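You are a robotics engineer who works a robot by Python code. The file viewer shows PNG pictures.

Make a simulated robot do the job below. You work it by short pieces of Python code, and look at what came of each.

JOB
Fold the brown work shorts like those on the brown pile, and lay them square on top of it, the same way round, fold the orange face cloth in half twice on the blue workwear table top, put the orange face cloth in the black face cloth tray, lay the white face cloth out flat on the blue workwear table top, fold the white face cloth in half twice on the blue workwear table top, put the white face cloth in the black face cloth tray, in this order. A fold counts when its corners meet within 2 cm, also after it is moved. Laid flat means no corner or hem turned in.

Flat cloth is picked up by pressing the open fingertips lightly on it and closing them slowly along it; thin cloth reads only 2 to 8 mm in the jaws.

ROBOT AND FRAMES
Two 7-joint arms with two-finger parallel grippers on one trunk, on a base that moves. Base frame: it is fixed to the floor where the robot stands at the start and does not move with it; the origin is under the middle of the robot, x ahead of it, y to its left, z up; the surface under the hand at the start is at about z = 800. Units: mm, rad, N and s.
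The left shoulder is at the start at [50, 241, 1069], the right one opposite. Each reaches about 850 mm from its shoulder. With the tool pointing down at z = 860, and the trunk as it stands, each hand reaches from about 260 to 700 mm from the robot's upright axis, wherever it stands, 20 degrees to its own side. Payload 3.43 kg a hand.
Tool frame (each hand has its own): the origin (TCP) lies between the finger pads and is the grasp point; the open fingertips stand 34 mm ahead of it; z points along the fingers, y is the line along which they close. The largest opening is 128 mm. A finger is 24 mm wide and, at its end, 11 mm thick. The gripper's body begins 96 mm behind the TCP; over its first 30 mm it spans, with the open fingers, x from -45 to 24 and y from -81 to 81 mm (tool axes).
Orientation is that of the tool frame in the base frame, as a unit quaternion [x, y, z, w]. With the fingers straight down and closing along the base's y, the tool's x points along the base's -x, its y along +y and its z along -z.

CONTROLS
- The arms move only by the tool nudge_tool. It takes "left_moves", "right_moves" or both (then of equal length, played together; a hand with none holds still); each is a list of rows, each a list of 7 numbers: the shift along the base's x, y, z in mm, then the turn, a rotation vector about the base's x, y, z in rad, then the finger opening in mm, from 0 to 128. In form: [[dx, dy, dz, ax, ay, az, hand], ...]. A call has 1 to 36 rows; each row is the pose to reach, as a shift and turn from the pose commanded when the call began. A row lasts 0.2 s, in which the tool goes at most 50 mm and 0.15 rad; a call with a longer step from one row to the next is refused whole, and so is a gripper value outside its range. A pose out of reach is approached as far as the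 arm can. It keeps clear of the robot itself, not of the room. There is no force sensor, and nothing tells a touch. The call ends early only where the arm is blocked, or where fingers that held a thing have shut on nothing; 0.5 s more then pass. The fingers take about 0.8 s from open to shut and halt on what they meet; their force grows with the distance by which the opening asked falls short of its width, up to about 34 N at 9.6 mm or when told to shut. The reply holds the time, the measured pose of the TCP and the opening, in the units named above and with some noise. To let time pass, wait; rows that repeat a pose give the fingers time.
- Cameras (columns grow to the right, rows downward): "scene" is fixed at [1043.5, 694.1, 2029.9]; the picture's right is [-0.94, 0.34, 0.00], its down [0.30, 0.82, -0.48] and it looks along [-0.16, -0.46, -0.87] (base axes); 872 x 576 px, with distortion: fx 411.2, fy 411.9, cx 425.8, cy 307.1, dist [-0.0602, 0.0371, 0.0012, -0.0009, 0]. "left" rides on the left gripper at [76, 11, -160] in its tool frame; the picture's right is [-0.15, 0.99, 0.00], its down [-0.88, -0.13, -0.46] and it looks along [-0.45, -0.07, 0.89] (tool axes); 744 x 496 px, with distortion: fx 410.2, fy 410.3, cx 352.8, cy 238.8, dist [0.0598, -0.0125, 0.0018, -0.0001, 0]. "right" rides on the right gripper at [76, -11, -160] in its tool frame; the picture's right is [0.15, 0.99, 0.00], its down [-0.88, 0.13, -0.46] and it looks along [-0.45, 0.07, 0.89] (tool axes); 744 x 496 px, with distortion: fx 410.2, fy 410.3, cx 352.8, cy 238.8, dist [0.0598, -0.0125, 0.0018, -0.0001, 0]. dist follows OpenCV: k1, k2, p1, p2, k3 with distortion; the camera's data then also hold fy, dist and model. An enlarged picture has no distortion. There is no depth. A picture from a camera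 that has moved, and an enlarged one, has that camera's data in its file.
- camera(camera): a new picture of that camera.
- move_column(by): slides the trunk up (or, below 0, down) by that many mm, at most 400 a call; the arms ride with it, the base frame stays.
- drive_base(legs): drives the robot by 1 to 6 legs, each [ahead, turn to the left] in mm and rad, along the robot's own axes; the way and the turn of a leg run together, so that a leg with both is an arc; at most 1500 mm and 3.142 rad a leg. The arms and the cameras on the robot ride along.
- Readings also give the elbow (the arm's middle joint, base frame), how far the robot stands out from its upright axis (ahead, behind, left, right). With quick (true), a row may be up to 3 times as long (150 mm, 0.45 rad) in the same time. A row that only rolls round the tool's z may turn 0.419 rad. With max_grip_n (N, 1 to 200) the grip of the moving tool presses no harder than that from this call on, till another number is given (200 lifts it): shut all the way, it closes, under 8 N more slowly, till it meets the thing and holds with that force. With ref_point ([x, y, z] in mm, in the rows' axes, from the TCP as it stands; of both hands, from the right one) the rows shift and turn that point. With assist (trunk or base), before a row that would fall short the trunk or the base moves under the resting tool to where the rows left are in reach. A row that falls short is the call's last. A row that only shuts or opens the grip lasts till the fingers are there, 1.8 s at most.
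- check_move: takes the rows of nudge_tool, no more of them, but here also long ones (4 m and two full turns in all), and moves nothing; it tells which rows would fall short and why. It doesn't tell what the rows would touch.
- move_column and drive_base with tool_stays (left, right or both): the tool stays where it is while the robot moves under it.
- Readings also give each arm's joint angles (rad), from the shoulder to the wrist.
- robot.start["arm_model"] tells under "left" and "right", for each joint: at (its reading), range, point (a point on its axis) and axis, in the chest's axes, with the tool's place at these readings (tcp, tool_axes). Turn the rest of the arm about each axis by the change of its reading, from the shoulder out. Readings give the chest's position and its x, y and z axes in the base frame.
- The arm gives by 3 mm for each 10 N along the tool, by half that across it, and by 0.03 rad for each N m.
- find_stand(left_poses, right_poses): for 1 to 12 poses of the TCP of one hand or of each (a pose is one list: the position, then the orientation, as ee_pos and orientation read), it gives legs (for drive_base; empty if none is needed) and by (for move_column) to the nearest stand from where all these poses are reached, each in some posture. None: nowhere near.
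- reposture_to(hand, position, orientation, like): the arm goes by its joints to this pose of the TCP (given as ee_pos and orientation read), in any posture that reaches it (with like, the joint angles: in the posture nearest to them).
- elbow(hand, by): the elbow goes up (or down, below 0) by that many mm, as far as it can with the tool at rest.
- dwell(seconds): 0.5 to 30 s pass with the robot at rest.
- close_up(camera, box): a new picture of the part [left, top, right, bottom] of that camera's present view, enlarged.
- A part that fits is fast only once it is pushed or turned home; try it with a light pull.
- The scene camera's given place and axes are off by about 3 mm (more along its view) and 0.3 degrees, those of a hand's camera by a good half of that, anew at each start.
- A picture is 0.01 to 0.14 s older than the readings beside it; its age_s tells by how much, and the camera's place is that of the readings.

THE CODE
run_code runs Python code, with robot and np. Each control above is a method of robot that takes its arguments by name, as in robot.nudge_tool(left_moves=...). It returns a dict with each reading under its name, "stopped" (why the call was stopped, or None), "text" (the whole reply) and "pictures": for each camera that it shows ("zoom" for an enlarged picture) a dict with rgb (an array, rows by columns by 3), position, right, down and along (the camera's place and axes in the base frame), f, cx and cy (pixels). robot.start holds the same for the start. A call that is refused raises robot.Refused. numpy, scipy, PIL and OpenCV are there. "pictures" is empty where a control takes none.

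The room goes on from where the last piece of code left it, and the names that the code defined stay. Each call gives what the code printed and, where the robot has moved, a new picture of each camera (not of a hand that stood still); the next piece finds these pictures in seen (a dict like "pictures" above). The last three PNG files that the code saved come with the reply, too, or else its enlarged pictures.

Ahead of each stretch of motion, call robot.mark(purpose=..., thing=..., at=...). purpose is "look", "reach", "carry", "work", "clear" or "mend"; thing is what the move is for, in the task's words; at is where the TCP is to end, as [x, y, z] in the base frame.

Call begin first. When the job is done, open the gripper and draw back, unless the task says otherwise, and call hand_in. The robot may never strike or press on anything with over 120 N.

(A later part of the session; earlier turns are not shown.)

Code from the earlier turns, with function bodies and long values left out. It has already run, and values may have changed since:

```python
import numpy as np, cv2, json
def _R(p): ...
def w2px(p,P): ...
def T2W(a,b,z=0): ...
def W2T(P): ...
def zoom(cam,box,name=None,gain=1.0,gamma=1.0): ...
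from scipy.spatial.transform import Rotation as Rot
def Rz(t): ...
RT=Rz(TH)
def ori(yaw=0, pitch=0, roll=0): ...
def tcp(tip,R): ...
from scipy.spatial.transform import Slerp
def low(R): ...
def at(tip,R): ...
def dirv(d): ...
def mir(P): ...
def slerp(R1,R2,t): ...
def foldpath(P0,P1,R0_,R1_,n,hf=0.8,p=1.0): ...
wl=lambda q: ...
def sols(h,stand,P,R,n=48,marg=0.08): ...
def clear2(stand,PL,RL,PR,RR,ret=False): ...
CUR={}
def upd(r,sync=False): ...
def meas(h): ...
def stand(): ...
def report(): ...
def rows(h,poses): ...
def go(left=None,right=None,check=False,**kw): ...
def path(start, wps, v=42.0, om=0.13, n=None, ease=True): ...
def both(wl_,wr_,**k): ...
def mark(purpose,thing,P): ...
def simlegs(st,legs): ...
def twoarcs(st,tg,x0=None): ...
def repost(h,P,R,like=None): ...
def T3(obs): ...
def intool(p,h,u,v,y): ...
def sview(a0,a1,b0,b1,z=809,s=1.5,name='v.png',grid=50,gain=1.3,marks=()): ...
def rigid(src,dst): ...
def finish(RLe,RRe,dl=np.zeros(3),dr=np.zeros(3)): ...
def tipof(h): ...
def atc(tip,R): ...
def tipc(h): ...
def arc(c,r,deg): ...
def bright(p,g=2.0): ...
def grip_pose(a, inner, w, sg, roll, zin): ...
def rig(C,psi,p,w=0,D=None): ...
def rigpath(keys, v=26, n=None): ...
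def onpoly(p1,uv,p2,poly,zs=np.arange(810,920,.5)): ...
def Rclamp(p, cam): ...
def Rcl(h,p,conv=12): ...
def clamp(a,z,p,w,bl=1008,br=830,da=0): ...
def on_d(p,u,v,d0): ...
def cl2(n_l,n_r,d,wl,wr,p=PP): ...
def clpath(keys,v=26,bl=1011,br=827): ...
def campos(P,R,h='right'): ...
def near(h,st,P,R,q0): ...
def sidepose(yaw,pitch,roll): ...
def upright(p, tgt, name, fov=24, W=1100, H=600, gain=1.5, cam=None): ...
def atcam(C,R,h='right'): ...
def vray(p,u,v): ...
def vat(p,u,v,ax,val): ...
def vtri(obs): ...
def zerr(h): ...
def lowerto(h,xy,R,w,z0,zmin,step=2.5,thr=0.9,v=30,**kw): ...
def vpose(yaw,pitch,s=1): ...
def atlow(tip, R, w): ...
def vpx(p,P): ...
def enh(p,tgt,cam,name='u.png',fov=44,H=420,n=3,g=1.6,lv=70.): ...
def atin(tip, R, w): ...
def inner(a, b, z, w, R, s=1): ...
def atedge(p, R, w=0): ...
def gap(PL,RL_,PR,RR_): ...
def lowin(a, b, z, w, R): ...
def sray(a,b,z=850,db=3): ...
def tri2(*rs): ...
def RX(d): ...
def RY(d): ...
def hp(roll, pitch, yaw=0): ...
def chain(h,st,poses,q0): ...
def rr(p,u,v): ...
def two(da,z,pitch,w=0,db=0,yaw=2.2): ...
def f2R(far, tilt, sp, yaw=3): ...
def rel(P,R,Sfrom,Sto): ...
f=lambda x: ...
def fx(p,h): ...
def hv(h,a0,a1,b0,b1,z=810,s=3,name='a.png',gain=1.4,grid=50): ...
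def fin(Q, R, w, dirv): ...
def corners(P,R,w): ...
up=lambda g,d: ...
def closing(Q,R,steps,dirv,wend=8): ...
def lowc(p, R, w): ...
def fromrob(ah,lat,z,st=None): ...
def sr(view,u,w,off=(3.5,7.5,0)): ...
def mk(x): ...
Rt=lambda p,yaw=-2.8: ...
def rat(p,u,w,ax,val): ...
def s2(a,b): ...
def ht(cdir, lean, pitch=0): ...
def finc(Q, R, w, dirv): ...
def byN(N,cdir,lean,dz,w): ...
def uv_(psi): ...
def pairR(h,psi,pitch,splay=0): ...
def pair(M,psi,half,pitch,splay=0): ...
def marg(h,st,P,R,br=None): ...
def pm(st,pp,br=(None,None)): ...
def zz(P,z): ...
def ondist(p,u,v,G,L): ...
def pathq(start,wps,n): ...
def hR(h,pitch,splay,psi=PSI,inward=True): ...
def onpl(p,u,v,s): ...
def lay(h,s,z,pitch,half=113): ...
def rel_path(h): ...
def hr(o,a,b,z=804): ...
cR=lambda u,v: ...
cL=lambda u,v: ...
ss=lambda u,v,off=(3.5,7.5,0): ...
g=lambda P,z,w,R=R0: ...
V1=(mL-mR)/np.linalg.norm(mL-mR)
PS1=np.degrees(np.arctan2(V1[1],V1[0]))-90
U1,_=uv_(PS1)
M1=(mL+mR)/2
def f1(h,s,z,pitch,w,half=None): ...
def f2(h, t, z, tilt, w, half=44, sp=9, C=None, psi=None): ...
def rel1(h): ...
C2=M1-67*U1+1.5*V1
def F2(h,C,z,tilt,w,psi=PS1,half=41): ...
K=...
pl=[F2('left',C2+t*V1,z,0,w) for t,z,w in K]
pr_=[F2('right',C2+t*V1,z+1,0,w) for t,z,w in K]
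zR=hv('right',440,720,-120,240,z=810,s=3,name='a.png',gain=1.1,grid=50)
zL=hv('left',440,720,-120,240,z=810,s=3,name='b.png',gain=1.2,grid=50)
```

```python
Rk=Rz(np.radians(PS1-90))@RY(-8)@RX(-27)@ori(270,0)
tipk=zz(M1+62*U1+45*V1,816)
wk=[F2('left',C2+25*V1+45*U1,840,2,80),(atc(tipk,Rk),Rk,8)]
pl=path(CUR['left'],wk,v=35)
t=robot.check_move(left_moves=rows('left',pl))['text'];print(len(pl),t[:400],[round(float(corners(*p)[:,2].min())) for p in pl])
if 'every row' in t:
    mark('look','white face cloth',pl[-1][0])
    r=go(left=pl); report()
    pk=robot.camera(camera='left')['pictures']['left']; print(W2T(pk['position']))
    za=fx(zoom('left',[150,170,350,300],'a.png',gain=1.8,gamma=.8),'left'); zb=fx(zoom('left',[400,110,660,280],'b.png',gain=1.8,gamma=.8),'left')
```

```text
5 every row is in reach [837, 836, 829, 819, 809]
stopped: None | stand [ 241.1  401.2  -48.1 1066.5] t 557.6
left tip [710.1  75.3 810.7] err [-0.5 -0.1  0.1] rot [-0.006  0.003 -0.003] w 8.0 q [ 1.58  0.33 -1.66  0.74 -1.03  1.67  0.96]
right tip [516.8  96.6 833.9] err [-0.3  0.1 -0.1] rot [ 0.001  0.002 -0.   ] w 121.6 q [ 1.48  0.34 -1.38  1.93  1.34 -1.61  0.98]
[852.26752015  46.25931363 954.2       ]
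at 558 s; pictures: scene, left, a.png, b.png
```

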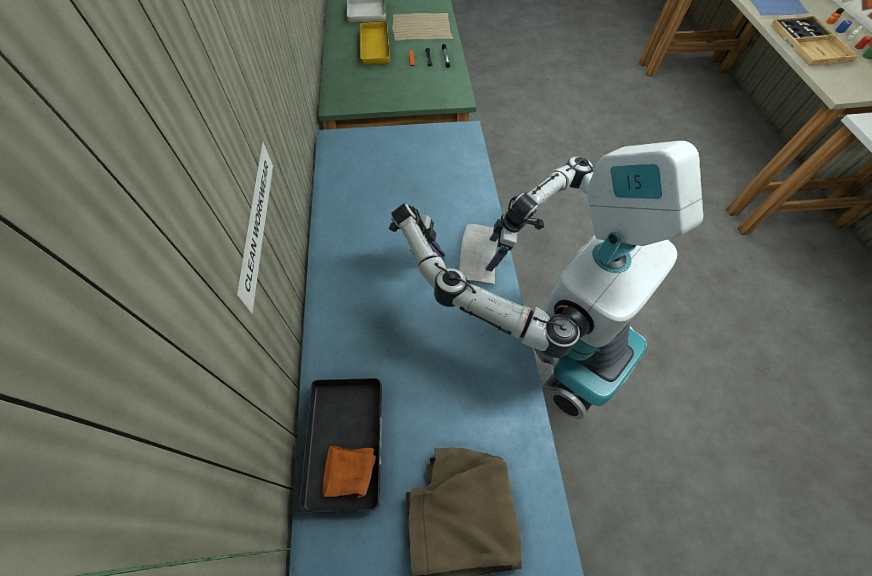

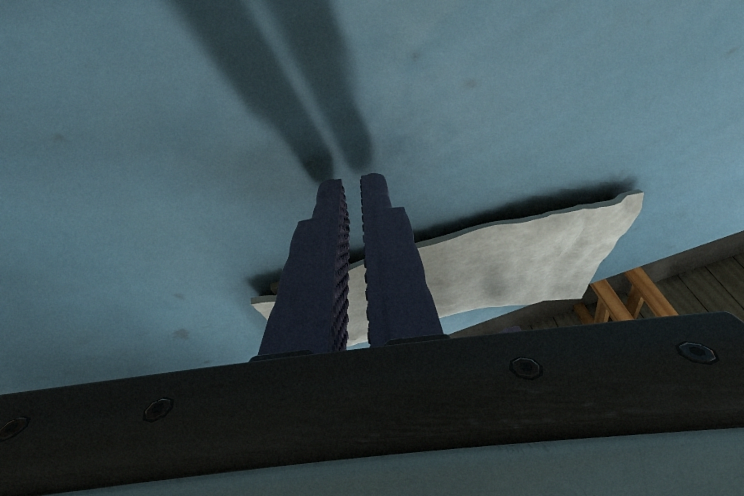

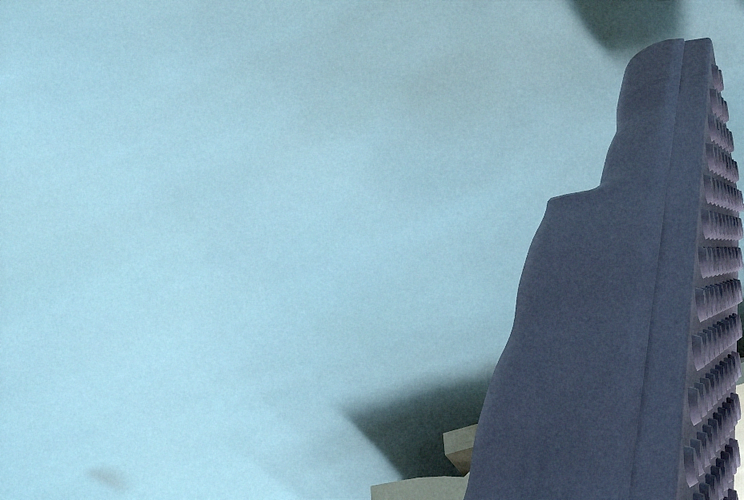

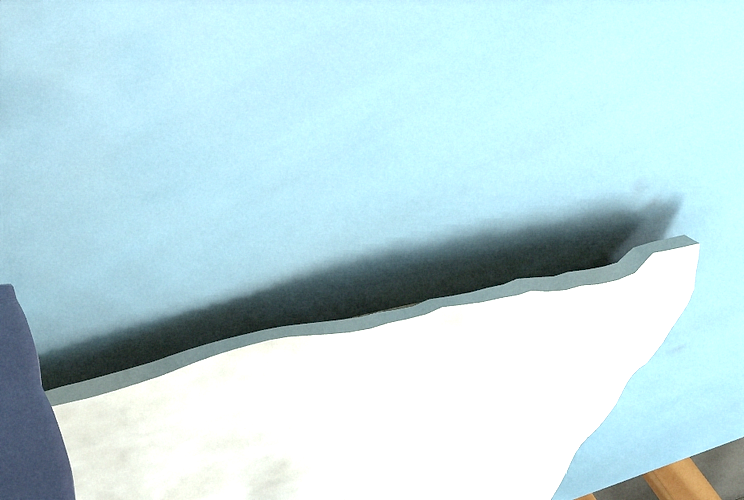

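```python
za=fx(zoom('left',[235,260,310,330],'a.png',gain=2.0,gamma=.8),'left'); print(za['rgb'].shape)
zb=fx(zoom('left',[470,175,660,250],'b.png',gain=3.0,gamma=.7),'left'); print(zb['rgb'].shape)
z=sview(440,700,-120,240,z=810,s=3,name='v.png',grid=50,gain=1.1)
```

```text
(500, 744, 3)
(500, 744, 3)
at 558 s; pictures: a.png, b.png, v.png
```

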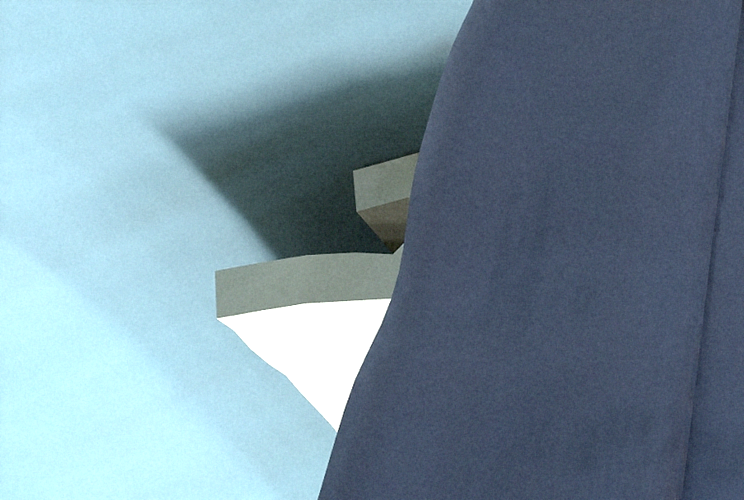

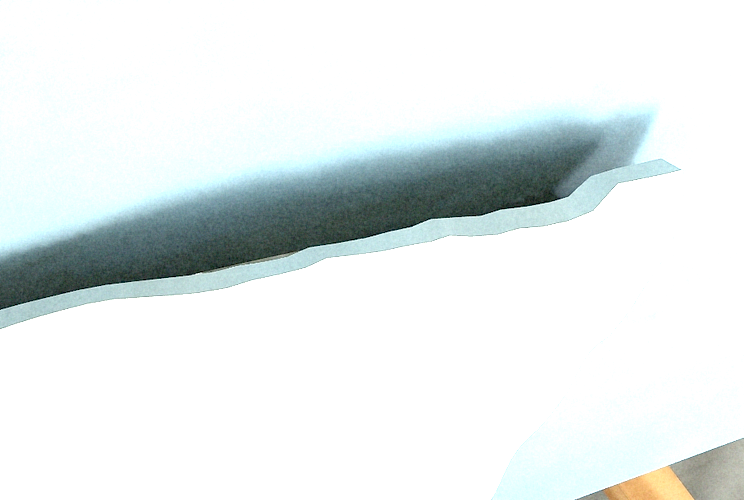

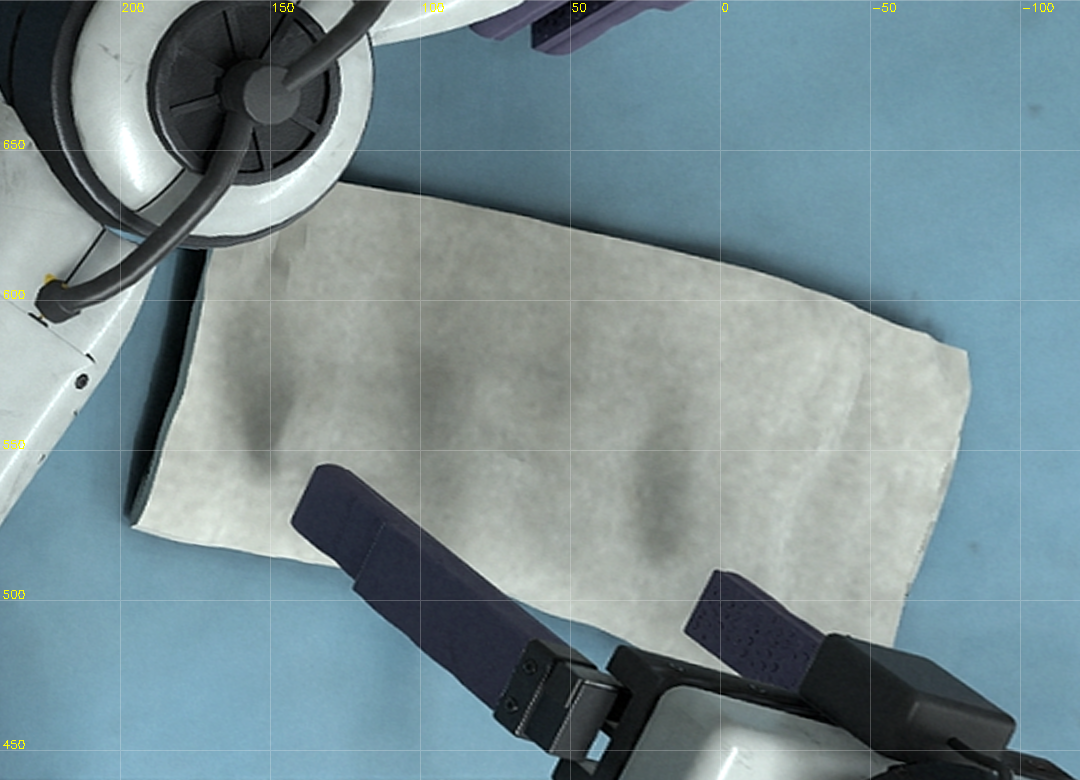

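```python
st_=lambda X:(round(float((X-M1)@U1),1),round(float((X-M1)@V1),1))
for z_ in (801,803,805): X=rat(za,353,170,2,z_); print('lower left corner (underside)',z_,X,st_(X))
oZ=W2T(zL['position'])
X,e=tri2(rr(za,217,318),hr(oZ,720-211/3,240-194/3,810)); print('top left',X,e,st_(X))
X,e=tri2(rr(zb,682,170),hr(oZ,720-398/3,240-952/3,810)); print('top right',X,e,st_(X))
for z_ in (801,803): X=rat(zb,250,261,2,z_); print('lower hem',X,st_(X))
for z_ in (810,813,816): X=rat(zb,250,284,2,z_); print('top hem',X,st_(X))
```

```text
lower left corner (underside) 801 [639.5 161.3 801. ] (-18.2, 108.8)
lower left corner (underside) 803 [642.3 159.8 803. ] (-15.1, 108.1)
lower left corner (underside) 805 [645.1 158.3 805. ] (-12.0, 107.4)
top left [651.5 169.5 818.5] [0.1, 0.1] (-8.7, 119.8)
top right [587.9 -76.9 811.2] [0.2, 0.2] (-6.3, -134.6)
lower hem [594.5 -13.4 801. ] (-16.4, -71.6)
lower hem [597.9 -12.6 803. ] (-13.3, -69.9)
top hem [603.1  -9.5 810. ] (-9.1, -65.6)
top hem [608.3  -8.3 813. ] (-4.4, -63.1)
top hem [613.6  -7.1 816. ] (0.4, -60.6)
at 558 s; pictures: none, as the robot has not moved
```

```python
def samp(p,S,T,z):
    P=M1[None,None,:]+S[...,None]*U1+T[...,None]*V1; P[...,2]=z
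    Wp=P.reshape(-1,3)@RT.T
    uv=w2px(p,Wp).reshape(S.shape+(2,)).astype(np.float32)
    g=p['rgb'].astype(np.float32).mean(2)
    return cv2.remap(g,uv[...,0],uv[...,1],cv2.INTER_LINEAR)
def hmap(p1,p2,s0,s1,t0,t1,zs,win=5):
    T,S=np.meshgrid(np.arange(t1,t0,-.5),np.arange(s1,s0,-.5)); sc_=[]
    for z in zs:
        a=np.log(samp(p1,S,T,z)+5);b=np.log(samp(p2,S,T,z)+5)
        f=lambda x:np.clip(cv2.GaussianBlur(x,(0,0),1.5)-cv2.GaussianBlur(x,(0,0),6),-.03,.03); a=f(a);b=f(b)
        G=lambda x:cv2.GaussianBlur(x,(0,0),2*win)
        sc_.append(G(a*b)/np.sqrt(G(a*a)*G(b*b)+1e-12))
    sc_=np.array(sc_); return S,T,np.array(zs)[sc_.argmax(0)],sc_.max(0)
print(T2W(600,50,810),RT@np.array([600,50,810.]))
S,T,Hm,Q=hmap(zL,zR,-140,5,-140,130,list(np.arange(802,832,1.)))
print('t   ',np.arange(110,-131,-20))
for s in range(-10,-131,-10):
    i=np.argmin(abs(S[:,0]-s)); print('%4d'%s,' '.join(('%4d'%(Hm[i,np.argmin(abs(T[0]-t))]-800) if Q[i,np.argmin(abs(T[0]-t))]>.55 else '   .') for t in range(110,-131,-20)))
zc=zoom('left',[400,170,660,330],'a.png',gain=1.5)
```

```text
[ 592.49644803 -106.99513575  810.        ] [ 592.49644803 -106.99513575  810.        ]
t    [ 110   90   70   50   30   10  -10  -30  -50  -70  -90 -110 -130]
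 -10    .    .   16   13   13   13   13   12    .    .    .    .    .
 -20    .    .    .    .    .    .    .    .    .    .    .    .    .
 -30    .    .   28    .    .    .    .    .    .    .    .    .    .
 -40    .    .    .    .    .    .    .    .    .    .    .    .    .
 -50    .    .    .    .    .    .    .    .    .    .    .    .    .
 -60    .    .    .    .    .    .    .    .   11    .    .    .   24
 -70    .    .    .    .    .    .    .    3    .    .    .    .   17
 -80    .    .    .    .    .    .    .    .    .    .    .    .    .
 -90    .    .    .    .    .    .    .    .    .    .    .    .    .
-100    .    .    .    .    .    .    .    .    .    .    .    .    .
-110    .    .    .    .    .    .    .    .    .   22    .    .    .
-120    .    .    .   22    .    7    7    6    .    .    .    .    .
-130    6    .    7    8    8    7    6    6    6    .   12    .    .
at 558 s; pictures: a.png
```

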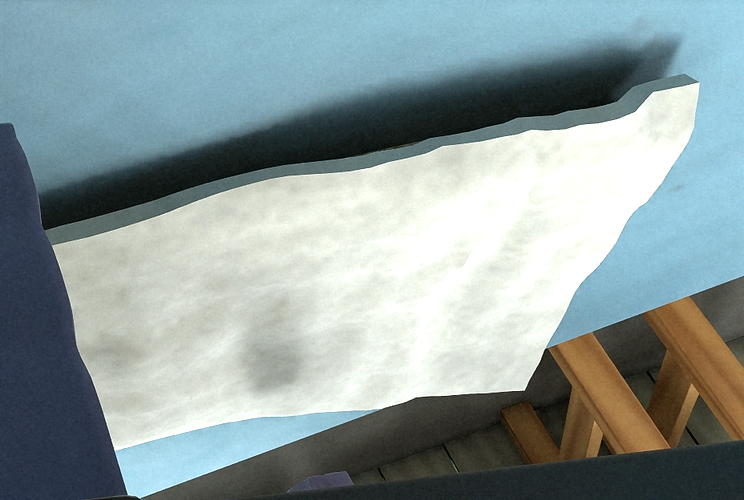

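```python
PS2=-14.5; U2,V2=uv_(PS2)
C2=M1-74*U1-19*V1; SP={'left':6,'right':16.5}; HH=36
G2=lambda h,C,z,tilt,w,psi=PS2:F2(h,C,z,tilt,w,psi,HH)
print(gap(*G2('left',C2,807,0,0)[:2],*G2('right',C2,809,0,0)[:2]))
ZL,ZR=806.6,808.0
Rm=Slerp([0,1],Rot.from_matrix([CUR['left'][1],G2('left',C2,0,0,0)[1]]))(.6).as_matrix()
wl_=[(atc(zz(M1+8*U1+8*V1,840),Rm),Rm,40),G2('left',C2,824,0,58)]
wr=[G2('right',C2+10*V1,832,0,75),G2('right',C2,824,0,58)]
pl,pr_=both(wl_,wr,v=30)
pl+=[G2('left',C2,813,0,58),G2('left',C2,ZL,0,58)]; pr_+=[G2('right',C2,814,0,58),G2('right',C2,ZR,0,58)]
t=robot.check_move(left_moves=rows('left',pl),right_moves=rows('right',pr_))['text'];print(len(pl),t[:400],[round(gap(a[0],a[1],b[0],b[1])) for a,b in zip(pl,pr_)],[round(float(corners(*p)[:,2].min())) for p in pl])
if 'every row' in t:
    mark('reach','white face cloth',pl[-1][0])
    r=go(left=pl,right=pr_); report()
    zR=hv('right',440,720,-120,240,z=810,s=3,name='a.png',gain=1.1,grid=50)
    zL=hv('left',440,720,-120,240,z=810,s=3,name='b.png',gain=1.2,grid=50)
```

```text
35.03456046449298
8 every row is in reach [159, 136, 109, 82, 56, 35, 35, 35] [820, 829, 835, 835, 830, 823, 812, 805]
stopped: None | stand [ 241.1  401.2  -48.1 1066.9] t 559.6
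left tip [598.7  40.3 807.4] err [-0.2 -0.   2.1] rot [-0.003 -0.003 -0.001] w 58.2 q [ 1.74  0.19 -1.8   1.26 -1.25  1.43  1.61]
right tip [506.8  64.8 805.9] err [0.3 0.6 1.3] rot [ 0.001 -0.006  0.   ] w 57.8 q [ 1.43  0.46 -1.42  1.98  1.26 -1.52  0.91]
at 560 s; pictures: scene, right, left, a.png, b.png
```

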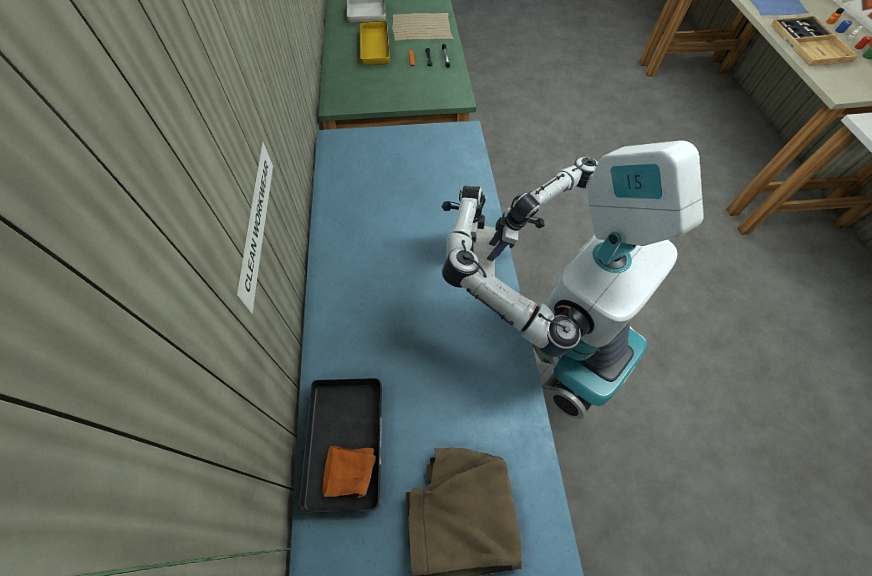

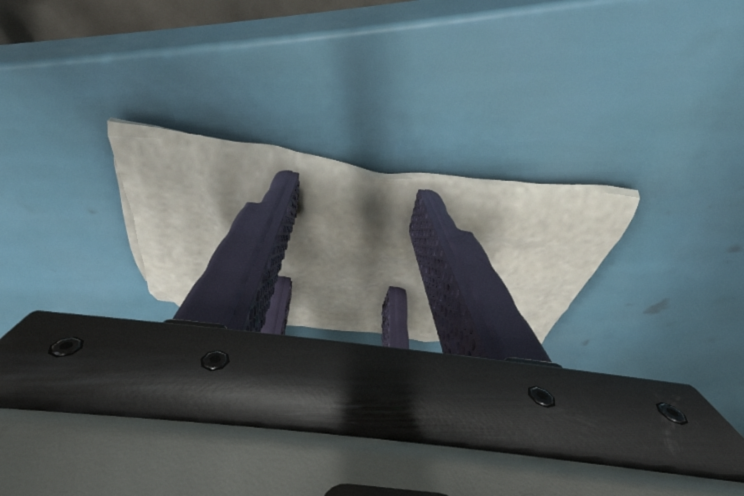

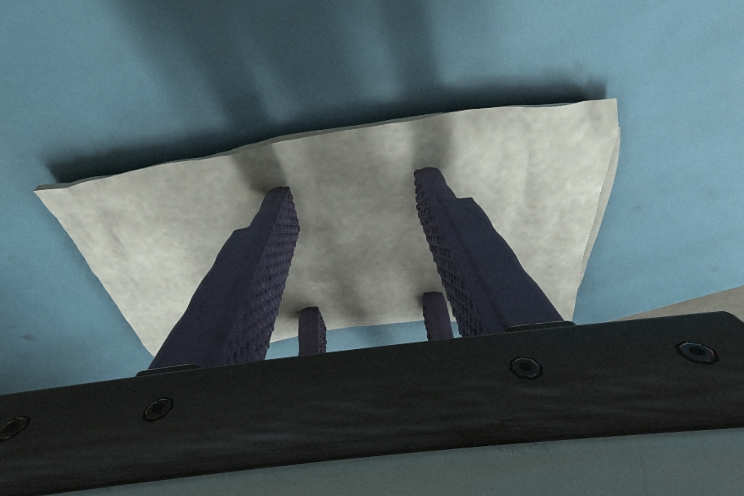

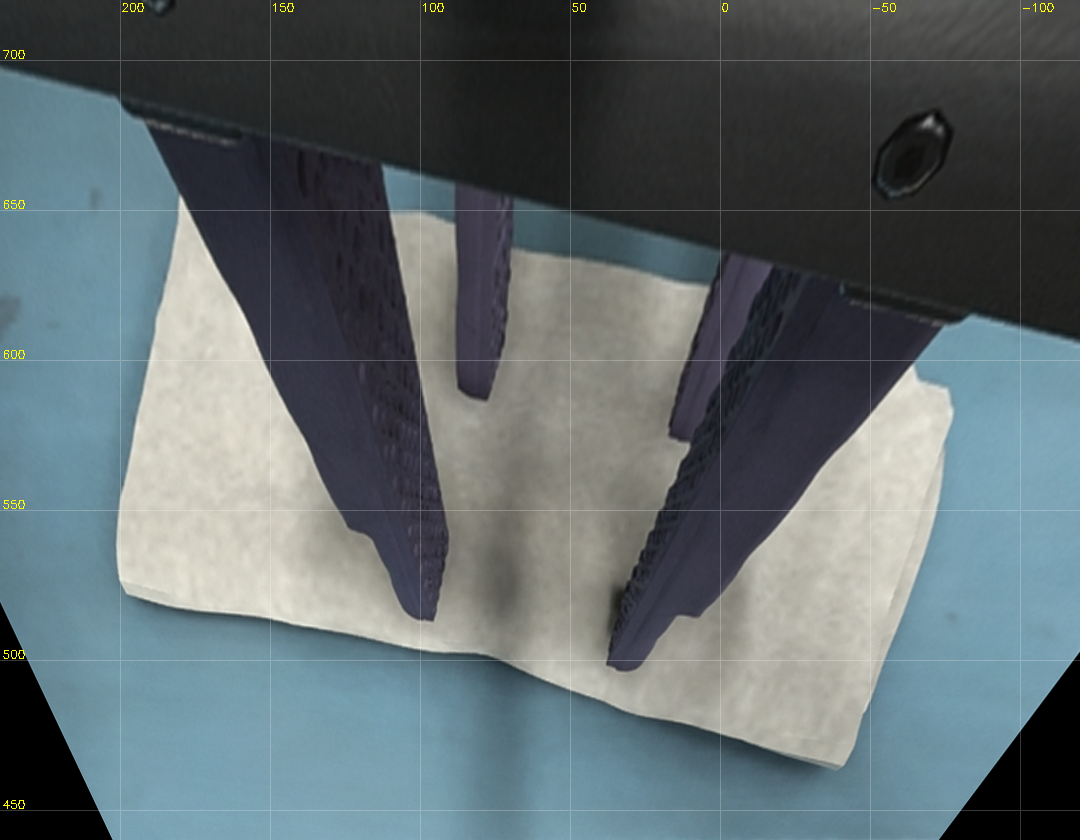

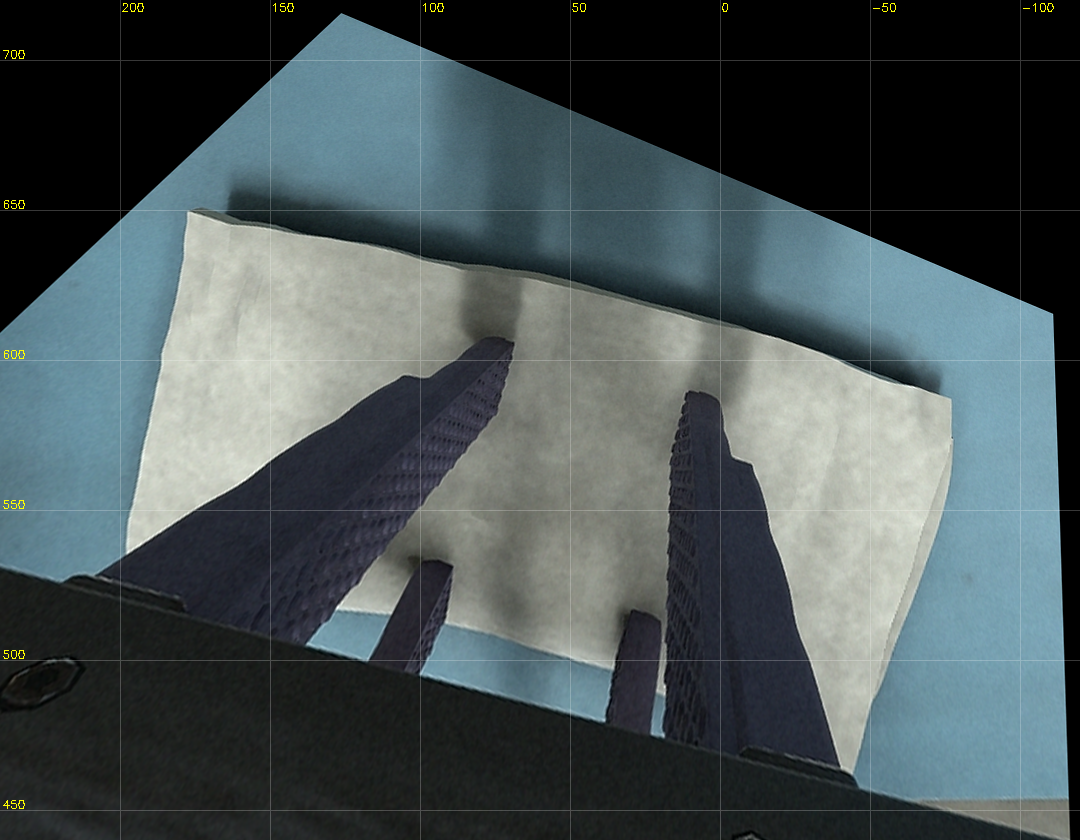

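```python
mark('work','white face cloth',CUR['left'][0])
r=go(left=[G2('left',C2,ZL,0,0)],right=[G2('right',C2,ZR,0,0)],max_grip_n=18); report()
zR=hv('right',440,720,-120,240,z=810,s=3,name='a.png',gain=1.1,grid=50)
zL=hv('left',440,720,-120,240,z=810,s=3,name='b.png',gain=1.2,grid=50)
z1=zoom('left',[270,80,450,220],'v.png',gain=1.6)
```

```text
stopped: None | stand [ 241.1  401.2  -48.1 1066.7] t 562.5
left tip [598.3  40.3 807.2] err [-0.6 -0.   1.9] rot [ 0.001 -0.003  0.002] w 12.6 q [ 1.74  0.18 -1.8   1.26 -1.25  1.43  1.62]
right tip [506.9  64.6 806.3] err [0.4 0.4 1.7] rot [-0.005  0.001  0.001] w 9.4 q [ 1.43  0.45 -1.42  1.97  1.26 -1.53  0.91]
at 563 s; pictures: scene, right, left, a.png, b.png, v.png
```

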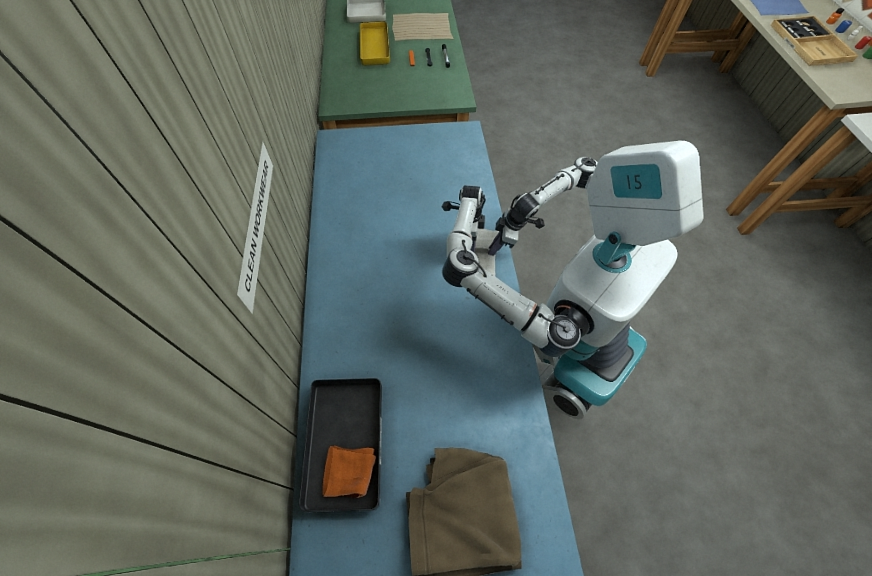

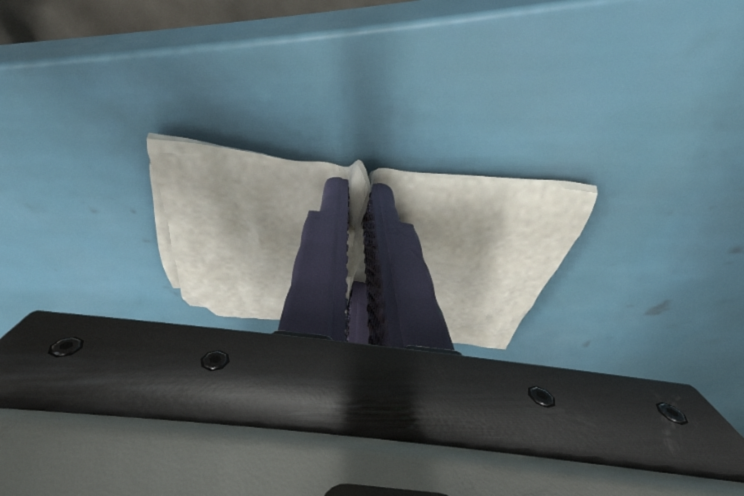

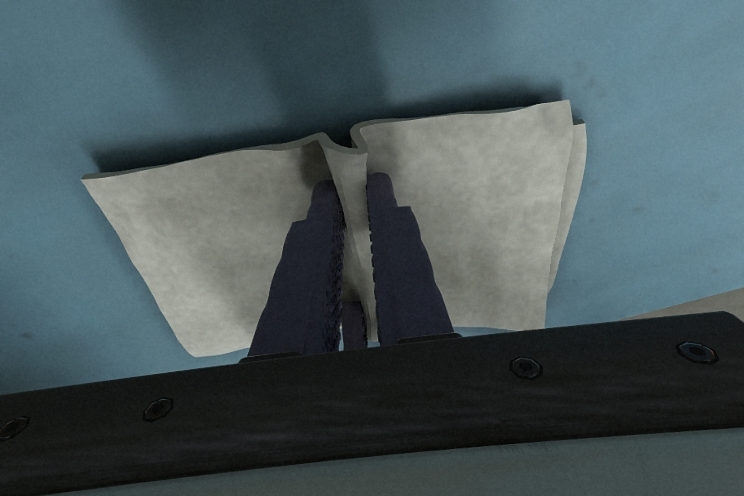

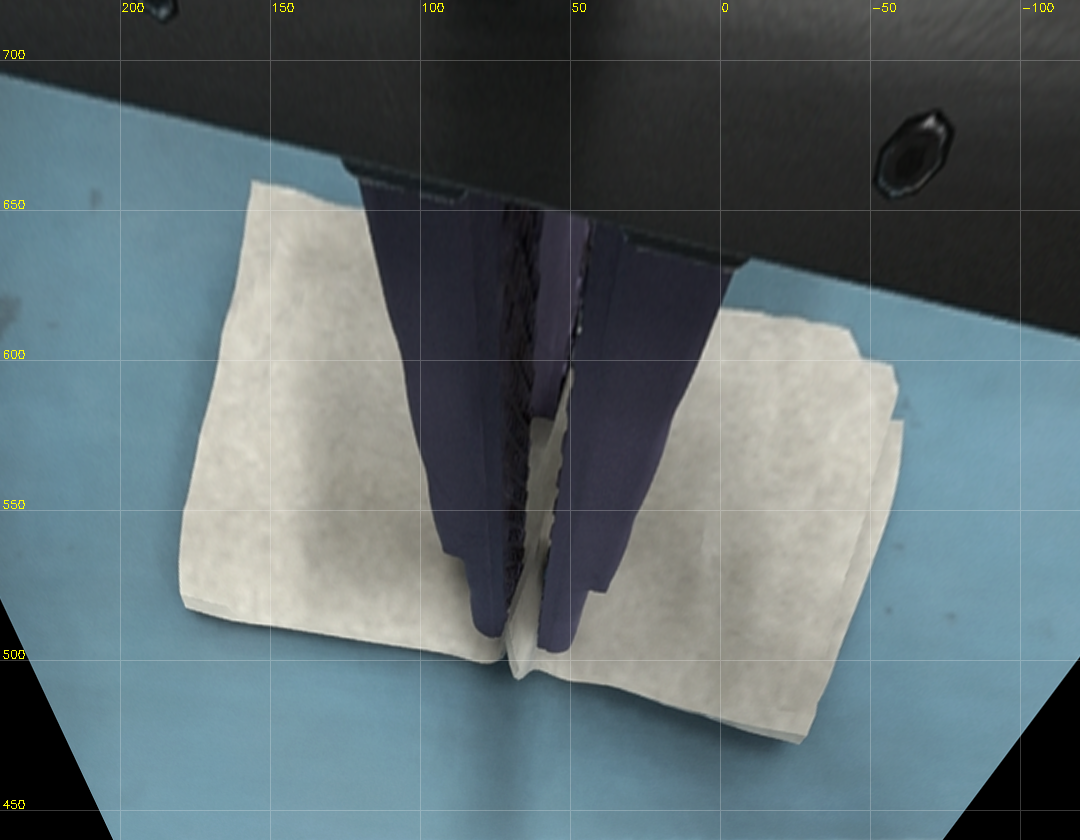

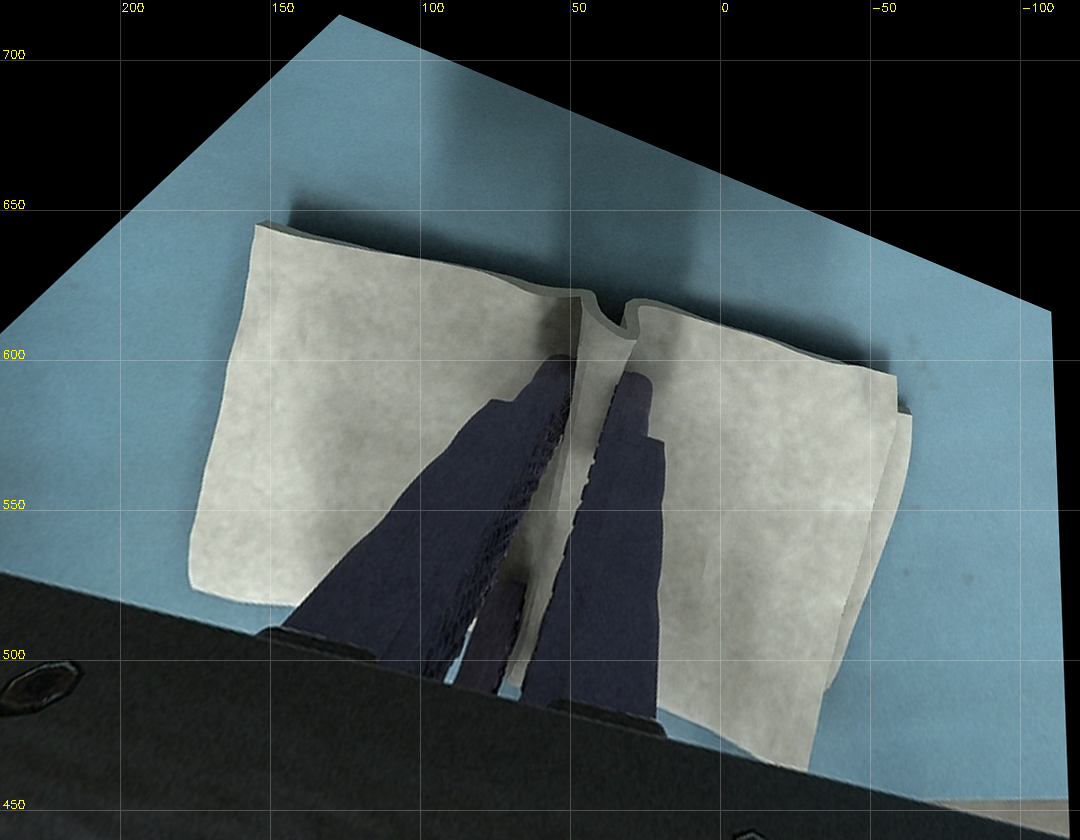

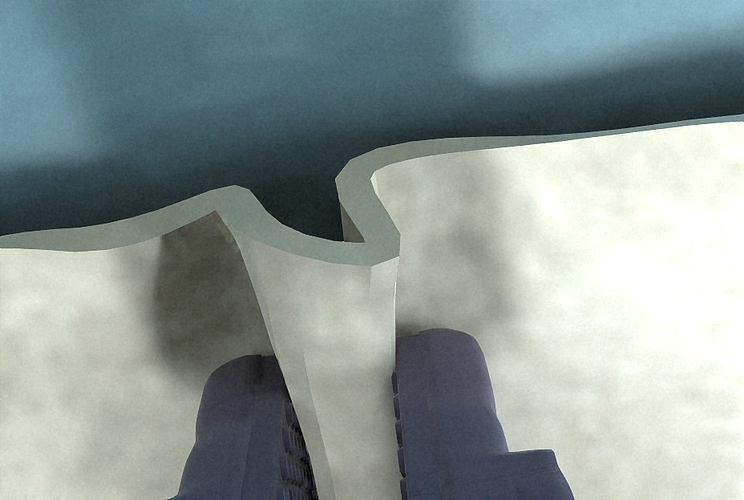

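```python
CE=np.array([585,88,0.])
def way(h,K): return [G2(h,np.array([a_,b_,0.]),z+(1.4 if h=='right' else 0),ti,0,ps) for a_,b_,z,ti,ps in K]
K=[(C2[0],C2[1]-1,825,0,PS2),(C2[0]+2,C2[1]-16,870,4,PS2+1),(568,-12,915,10,-7),(585,-58,940,16,0)]
pl,pr_=both(way('left',K),way('right',K),v=26)
K2=[(585,-30,924,18,0),(585,0,906,20,0),(585,40,868,23,0),(585,75,832,25,0),(585,88,818.5,26,0)]
pl2=path(pl[-1],way('left',K2),v=24);pr2=path(pr_[-1],way('right',K2),n=len(pl2))
t=robot.check_move(left_moves=rows('left',pl+pl2),right_moves=rows('right',pr_+pr2))['text'];print(len(pl),len(pl2),len(pr2),t[:400],min(gap(a[0],a[1],b[0],b[1]) for a,b in zip(pl+pl2,pr_+pr2)))
if 'every row' in t:
    mark('work','white face cloth',pl2[-1][0])
    r=go(left=pl,right=pr_,max_grip_n=18); report()
    z1=zoom('left',[220,0,500,220],'a.png',gain=1.6); z2=zoom('right',[220,0,500,220],'b.png',gain=1.2)
```

```text
9 10 10 every row is in reach 33.40807202300539
stopped: None | stand [ 241.1  401.2  -48.1 1065.6] t 564.8
left tip [633.  -58.  939.2] err [0.  0.4 0.4] rot [-0.002 -0.004 -0.005] w 12.6 q [ 1.87  0.1  -1.67  0.94 -1.22  1.41  1.66]
right tip [538.2 -59.1 938.7] err [ 0.7 -0.2  0.6] rot [-0.002  0.001 -0.   ] w 8.0 q [ 1.7   0.44 -1.35  1.66  1.35 -1.67  0.31]
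at 565 s; pictures: scene, right, left, a.png, b.png
```

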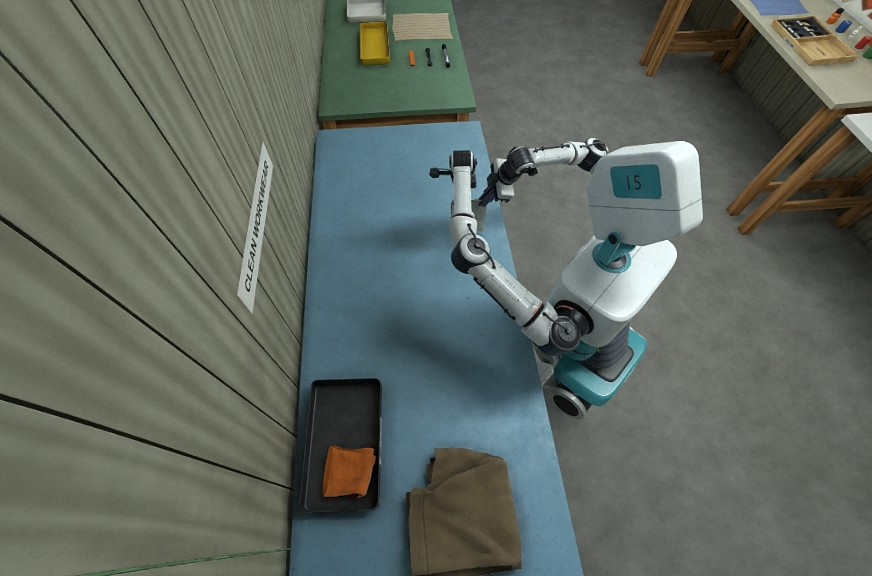

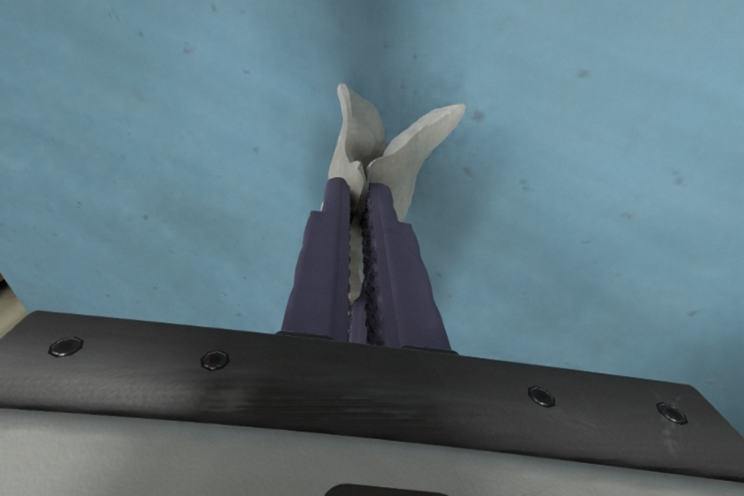

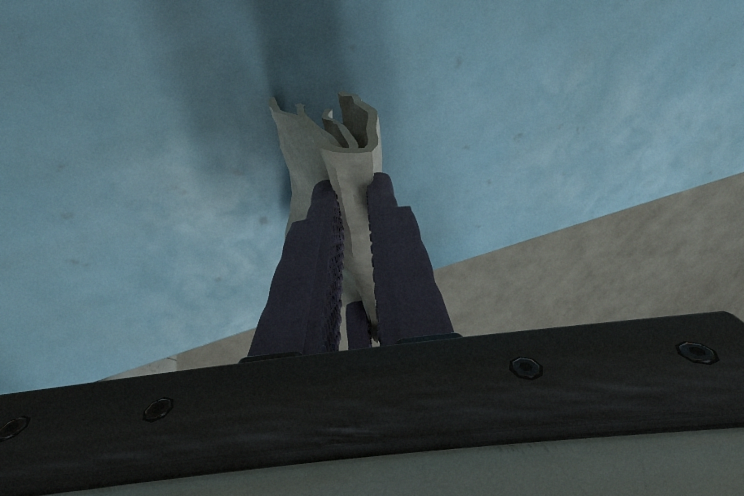

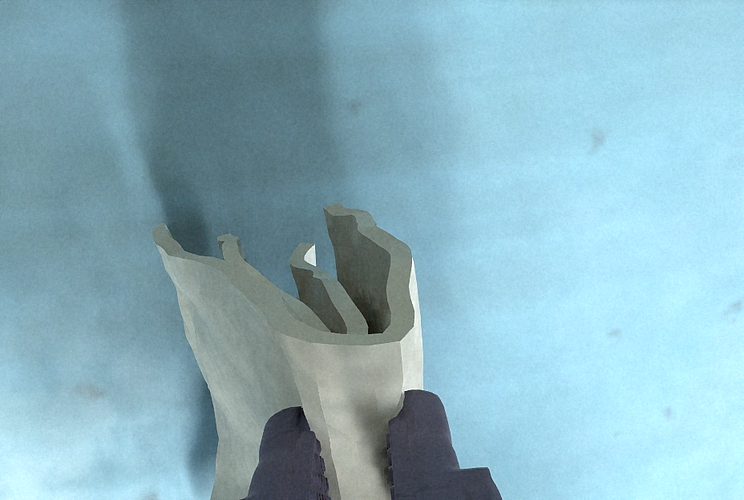

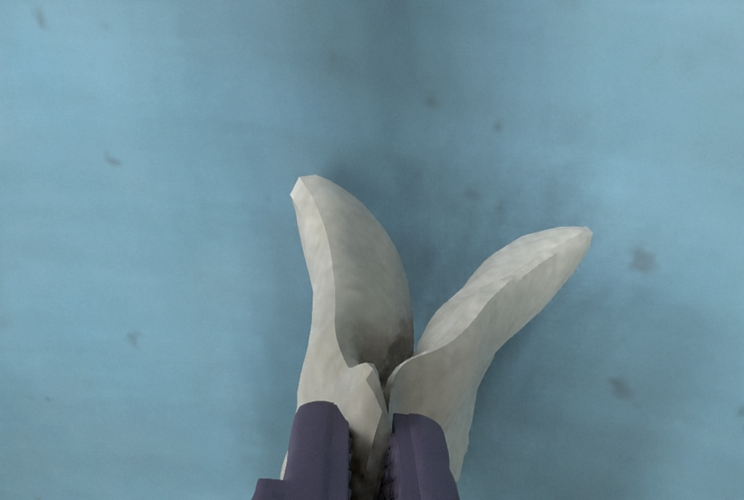

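```python
z2c=fx(zoom('right',[220,0,500,220],'b.png',gain=1.2),'right'); z1c=fx(zoom('left',[220,0,500,220],'a.png',gain=1.6),'left')
Tr=np.array([538,-58,939.]);Tl=np.array([645,-58,939.])
for L in (110,120): print('left half crease end',ondist(z2c,590,233,Tr,L),' right half',ondist(z2c,300,180,Tr,L-18))
for nm,(u,v),L in (('L4',(160,230),120),('L3',(228,238),122),('L2',(312,248),108),('L1',(335,207),100)): print(nm,ondist(z1c,u,v,Tl,L))
```

```text
left half crease end [532. -24. 834.]  right half [ 528. -104.  860.]
left half crease end [536. -25. 824.]  right half [ 533. -108.  850.]
L4 [647. -37. 821.]
L3 [639. -56. 817.]
L2 [634. -79. 834.]
L1 [647. -85. 843.]
at 566 s; pictures: b.png, a.png
```

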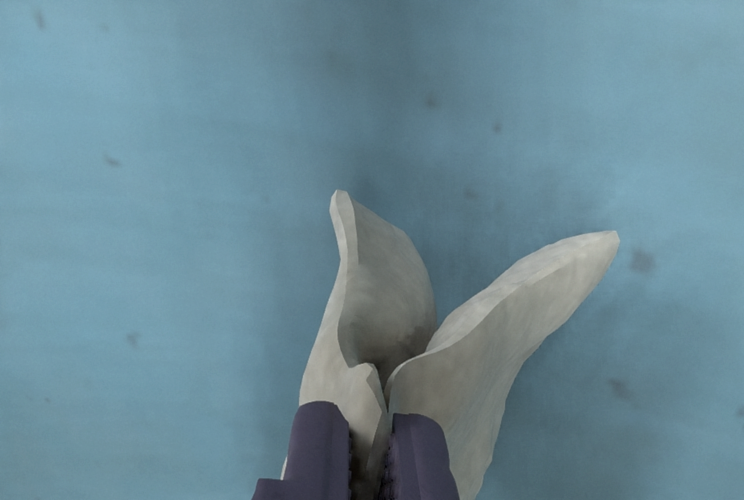

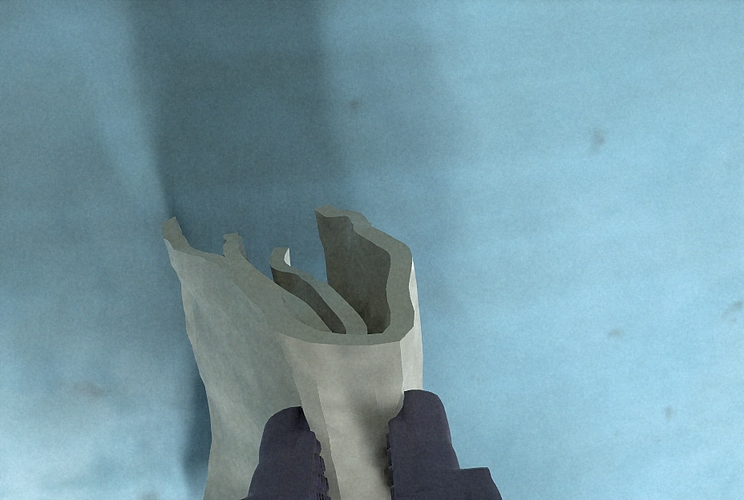

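```python
K2=[(585,-40,927,22,0),(585,-10,919,26,0),(585,22,910,28,0),(585,52,893,28,0),(585,88,860,27,0),(585,118,826,26,0),(585,126,818.5,26,0)]
pl,pr_=both(way('left',K2),way('right',K2),v=22)
t=robot.check_move(left_moves=rows('left',pl),right_moves=rows('right',pr_))['text'];print(len(pl),t[:400],min(gap(a[0],a[1],b[0],b[1]) for a,b in zip(pl,pr_)))
if 'every row' in t:
    r=go(left=pl,right=pr_,max_grip_n=18); report()
    zR=hv('right',490,690,-30,170,z=815,s=4.5,name='a.png',gain=1.1,grid=20)
    zL=hv('left',490,690,-30,170,z=815,s=4.5,name='b.png',gain=1.3,grid=20)
```

```text
13 every row is in reach 34.924925918103916
stopped: None | stand [ 241.1  401.2  -48.1 1066.8] t 569.1
left tip [632.8 125.3 817.7] err [-0.1 -0.1  0.3] rot [-0.004 -0.001 -0.003] w 12.6 q [ 1.8   0.87 -1.87  2.08 -1.62  0.94  2.05]
right tip [537.6 125.  817.9] err [0.1 0.5 1.1] rot [-0.008 -0.004  0.001] w 8.0 q [ 1.61  0.01 -1.65  1.94  1.11 -1.74  1.  ]
at 569 s; pictures: scene, right, left, a.png, b.png
```

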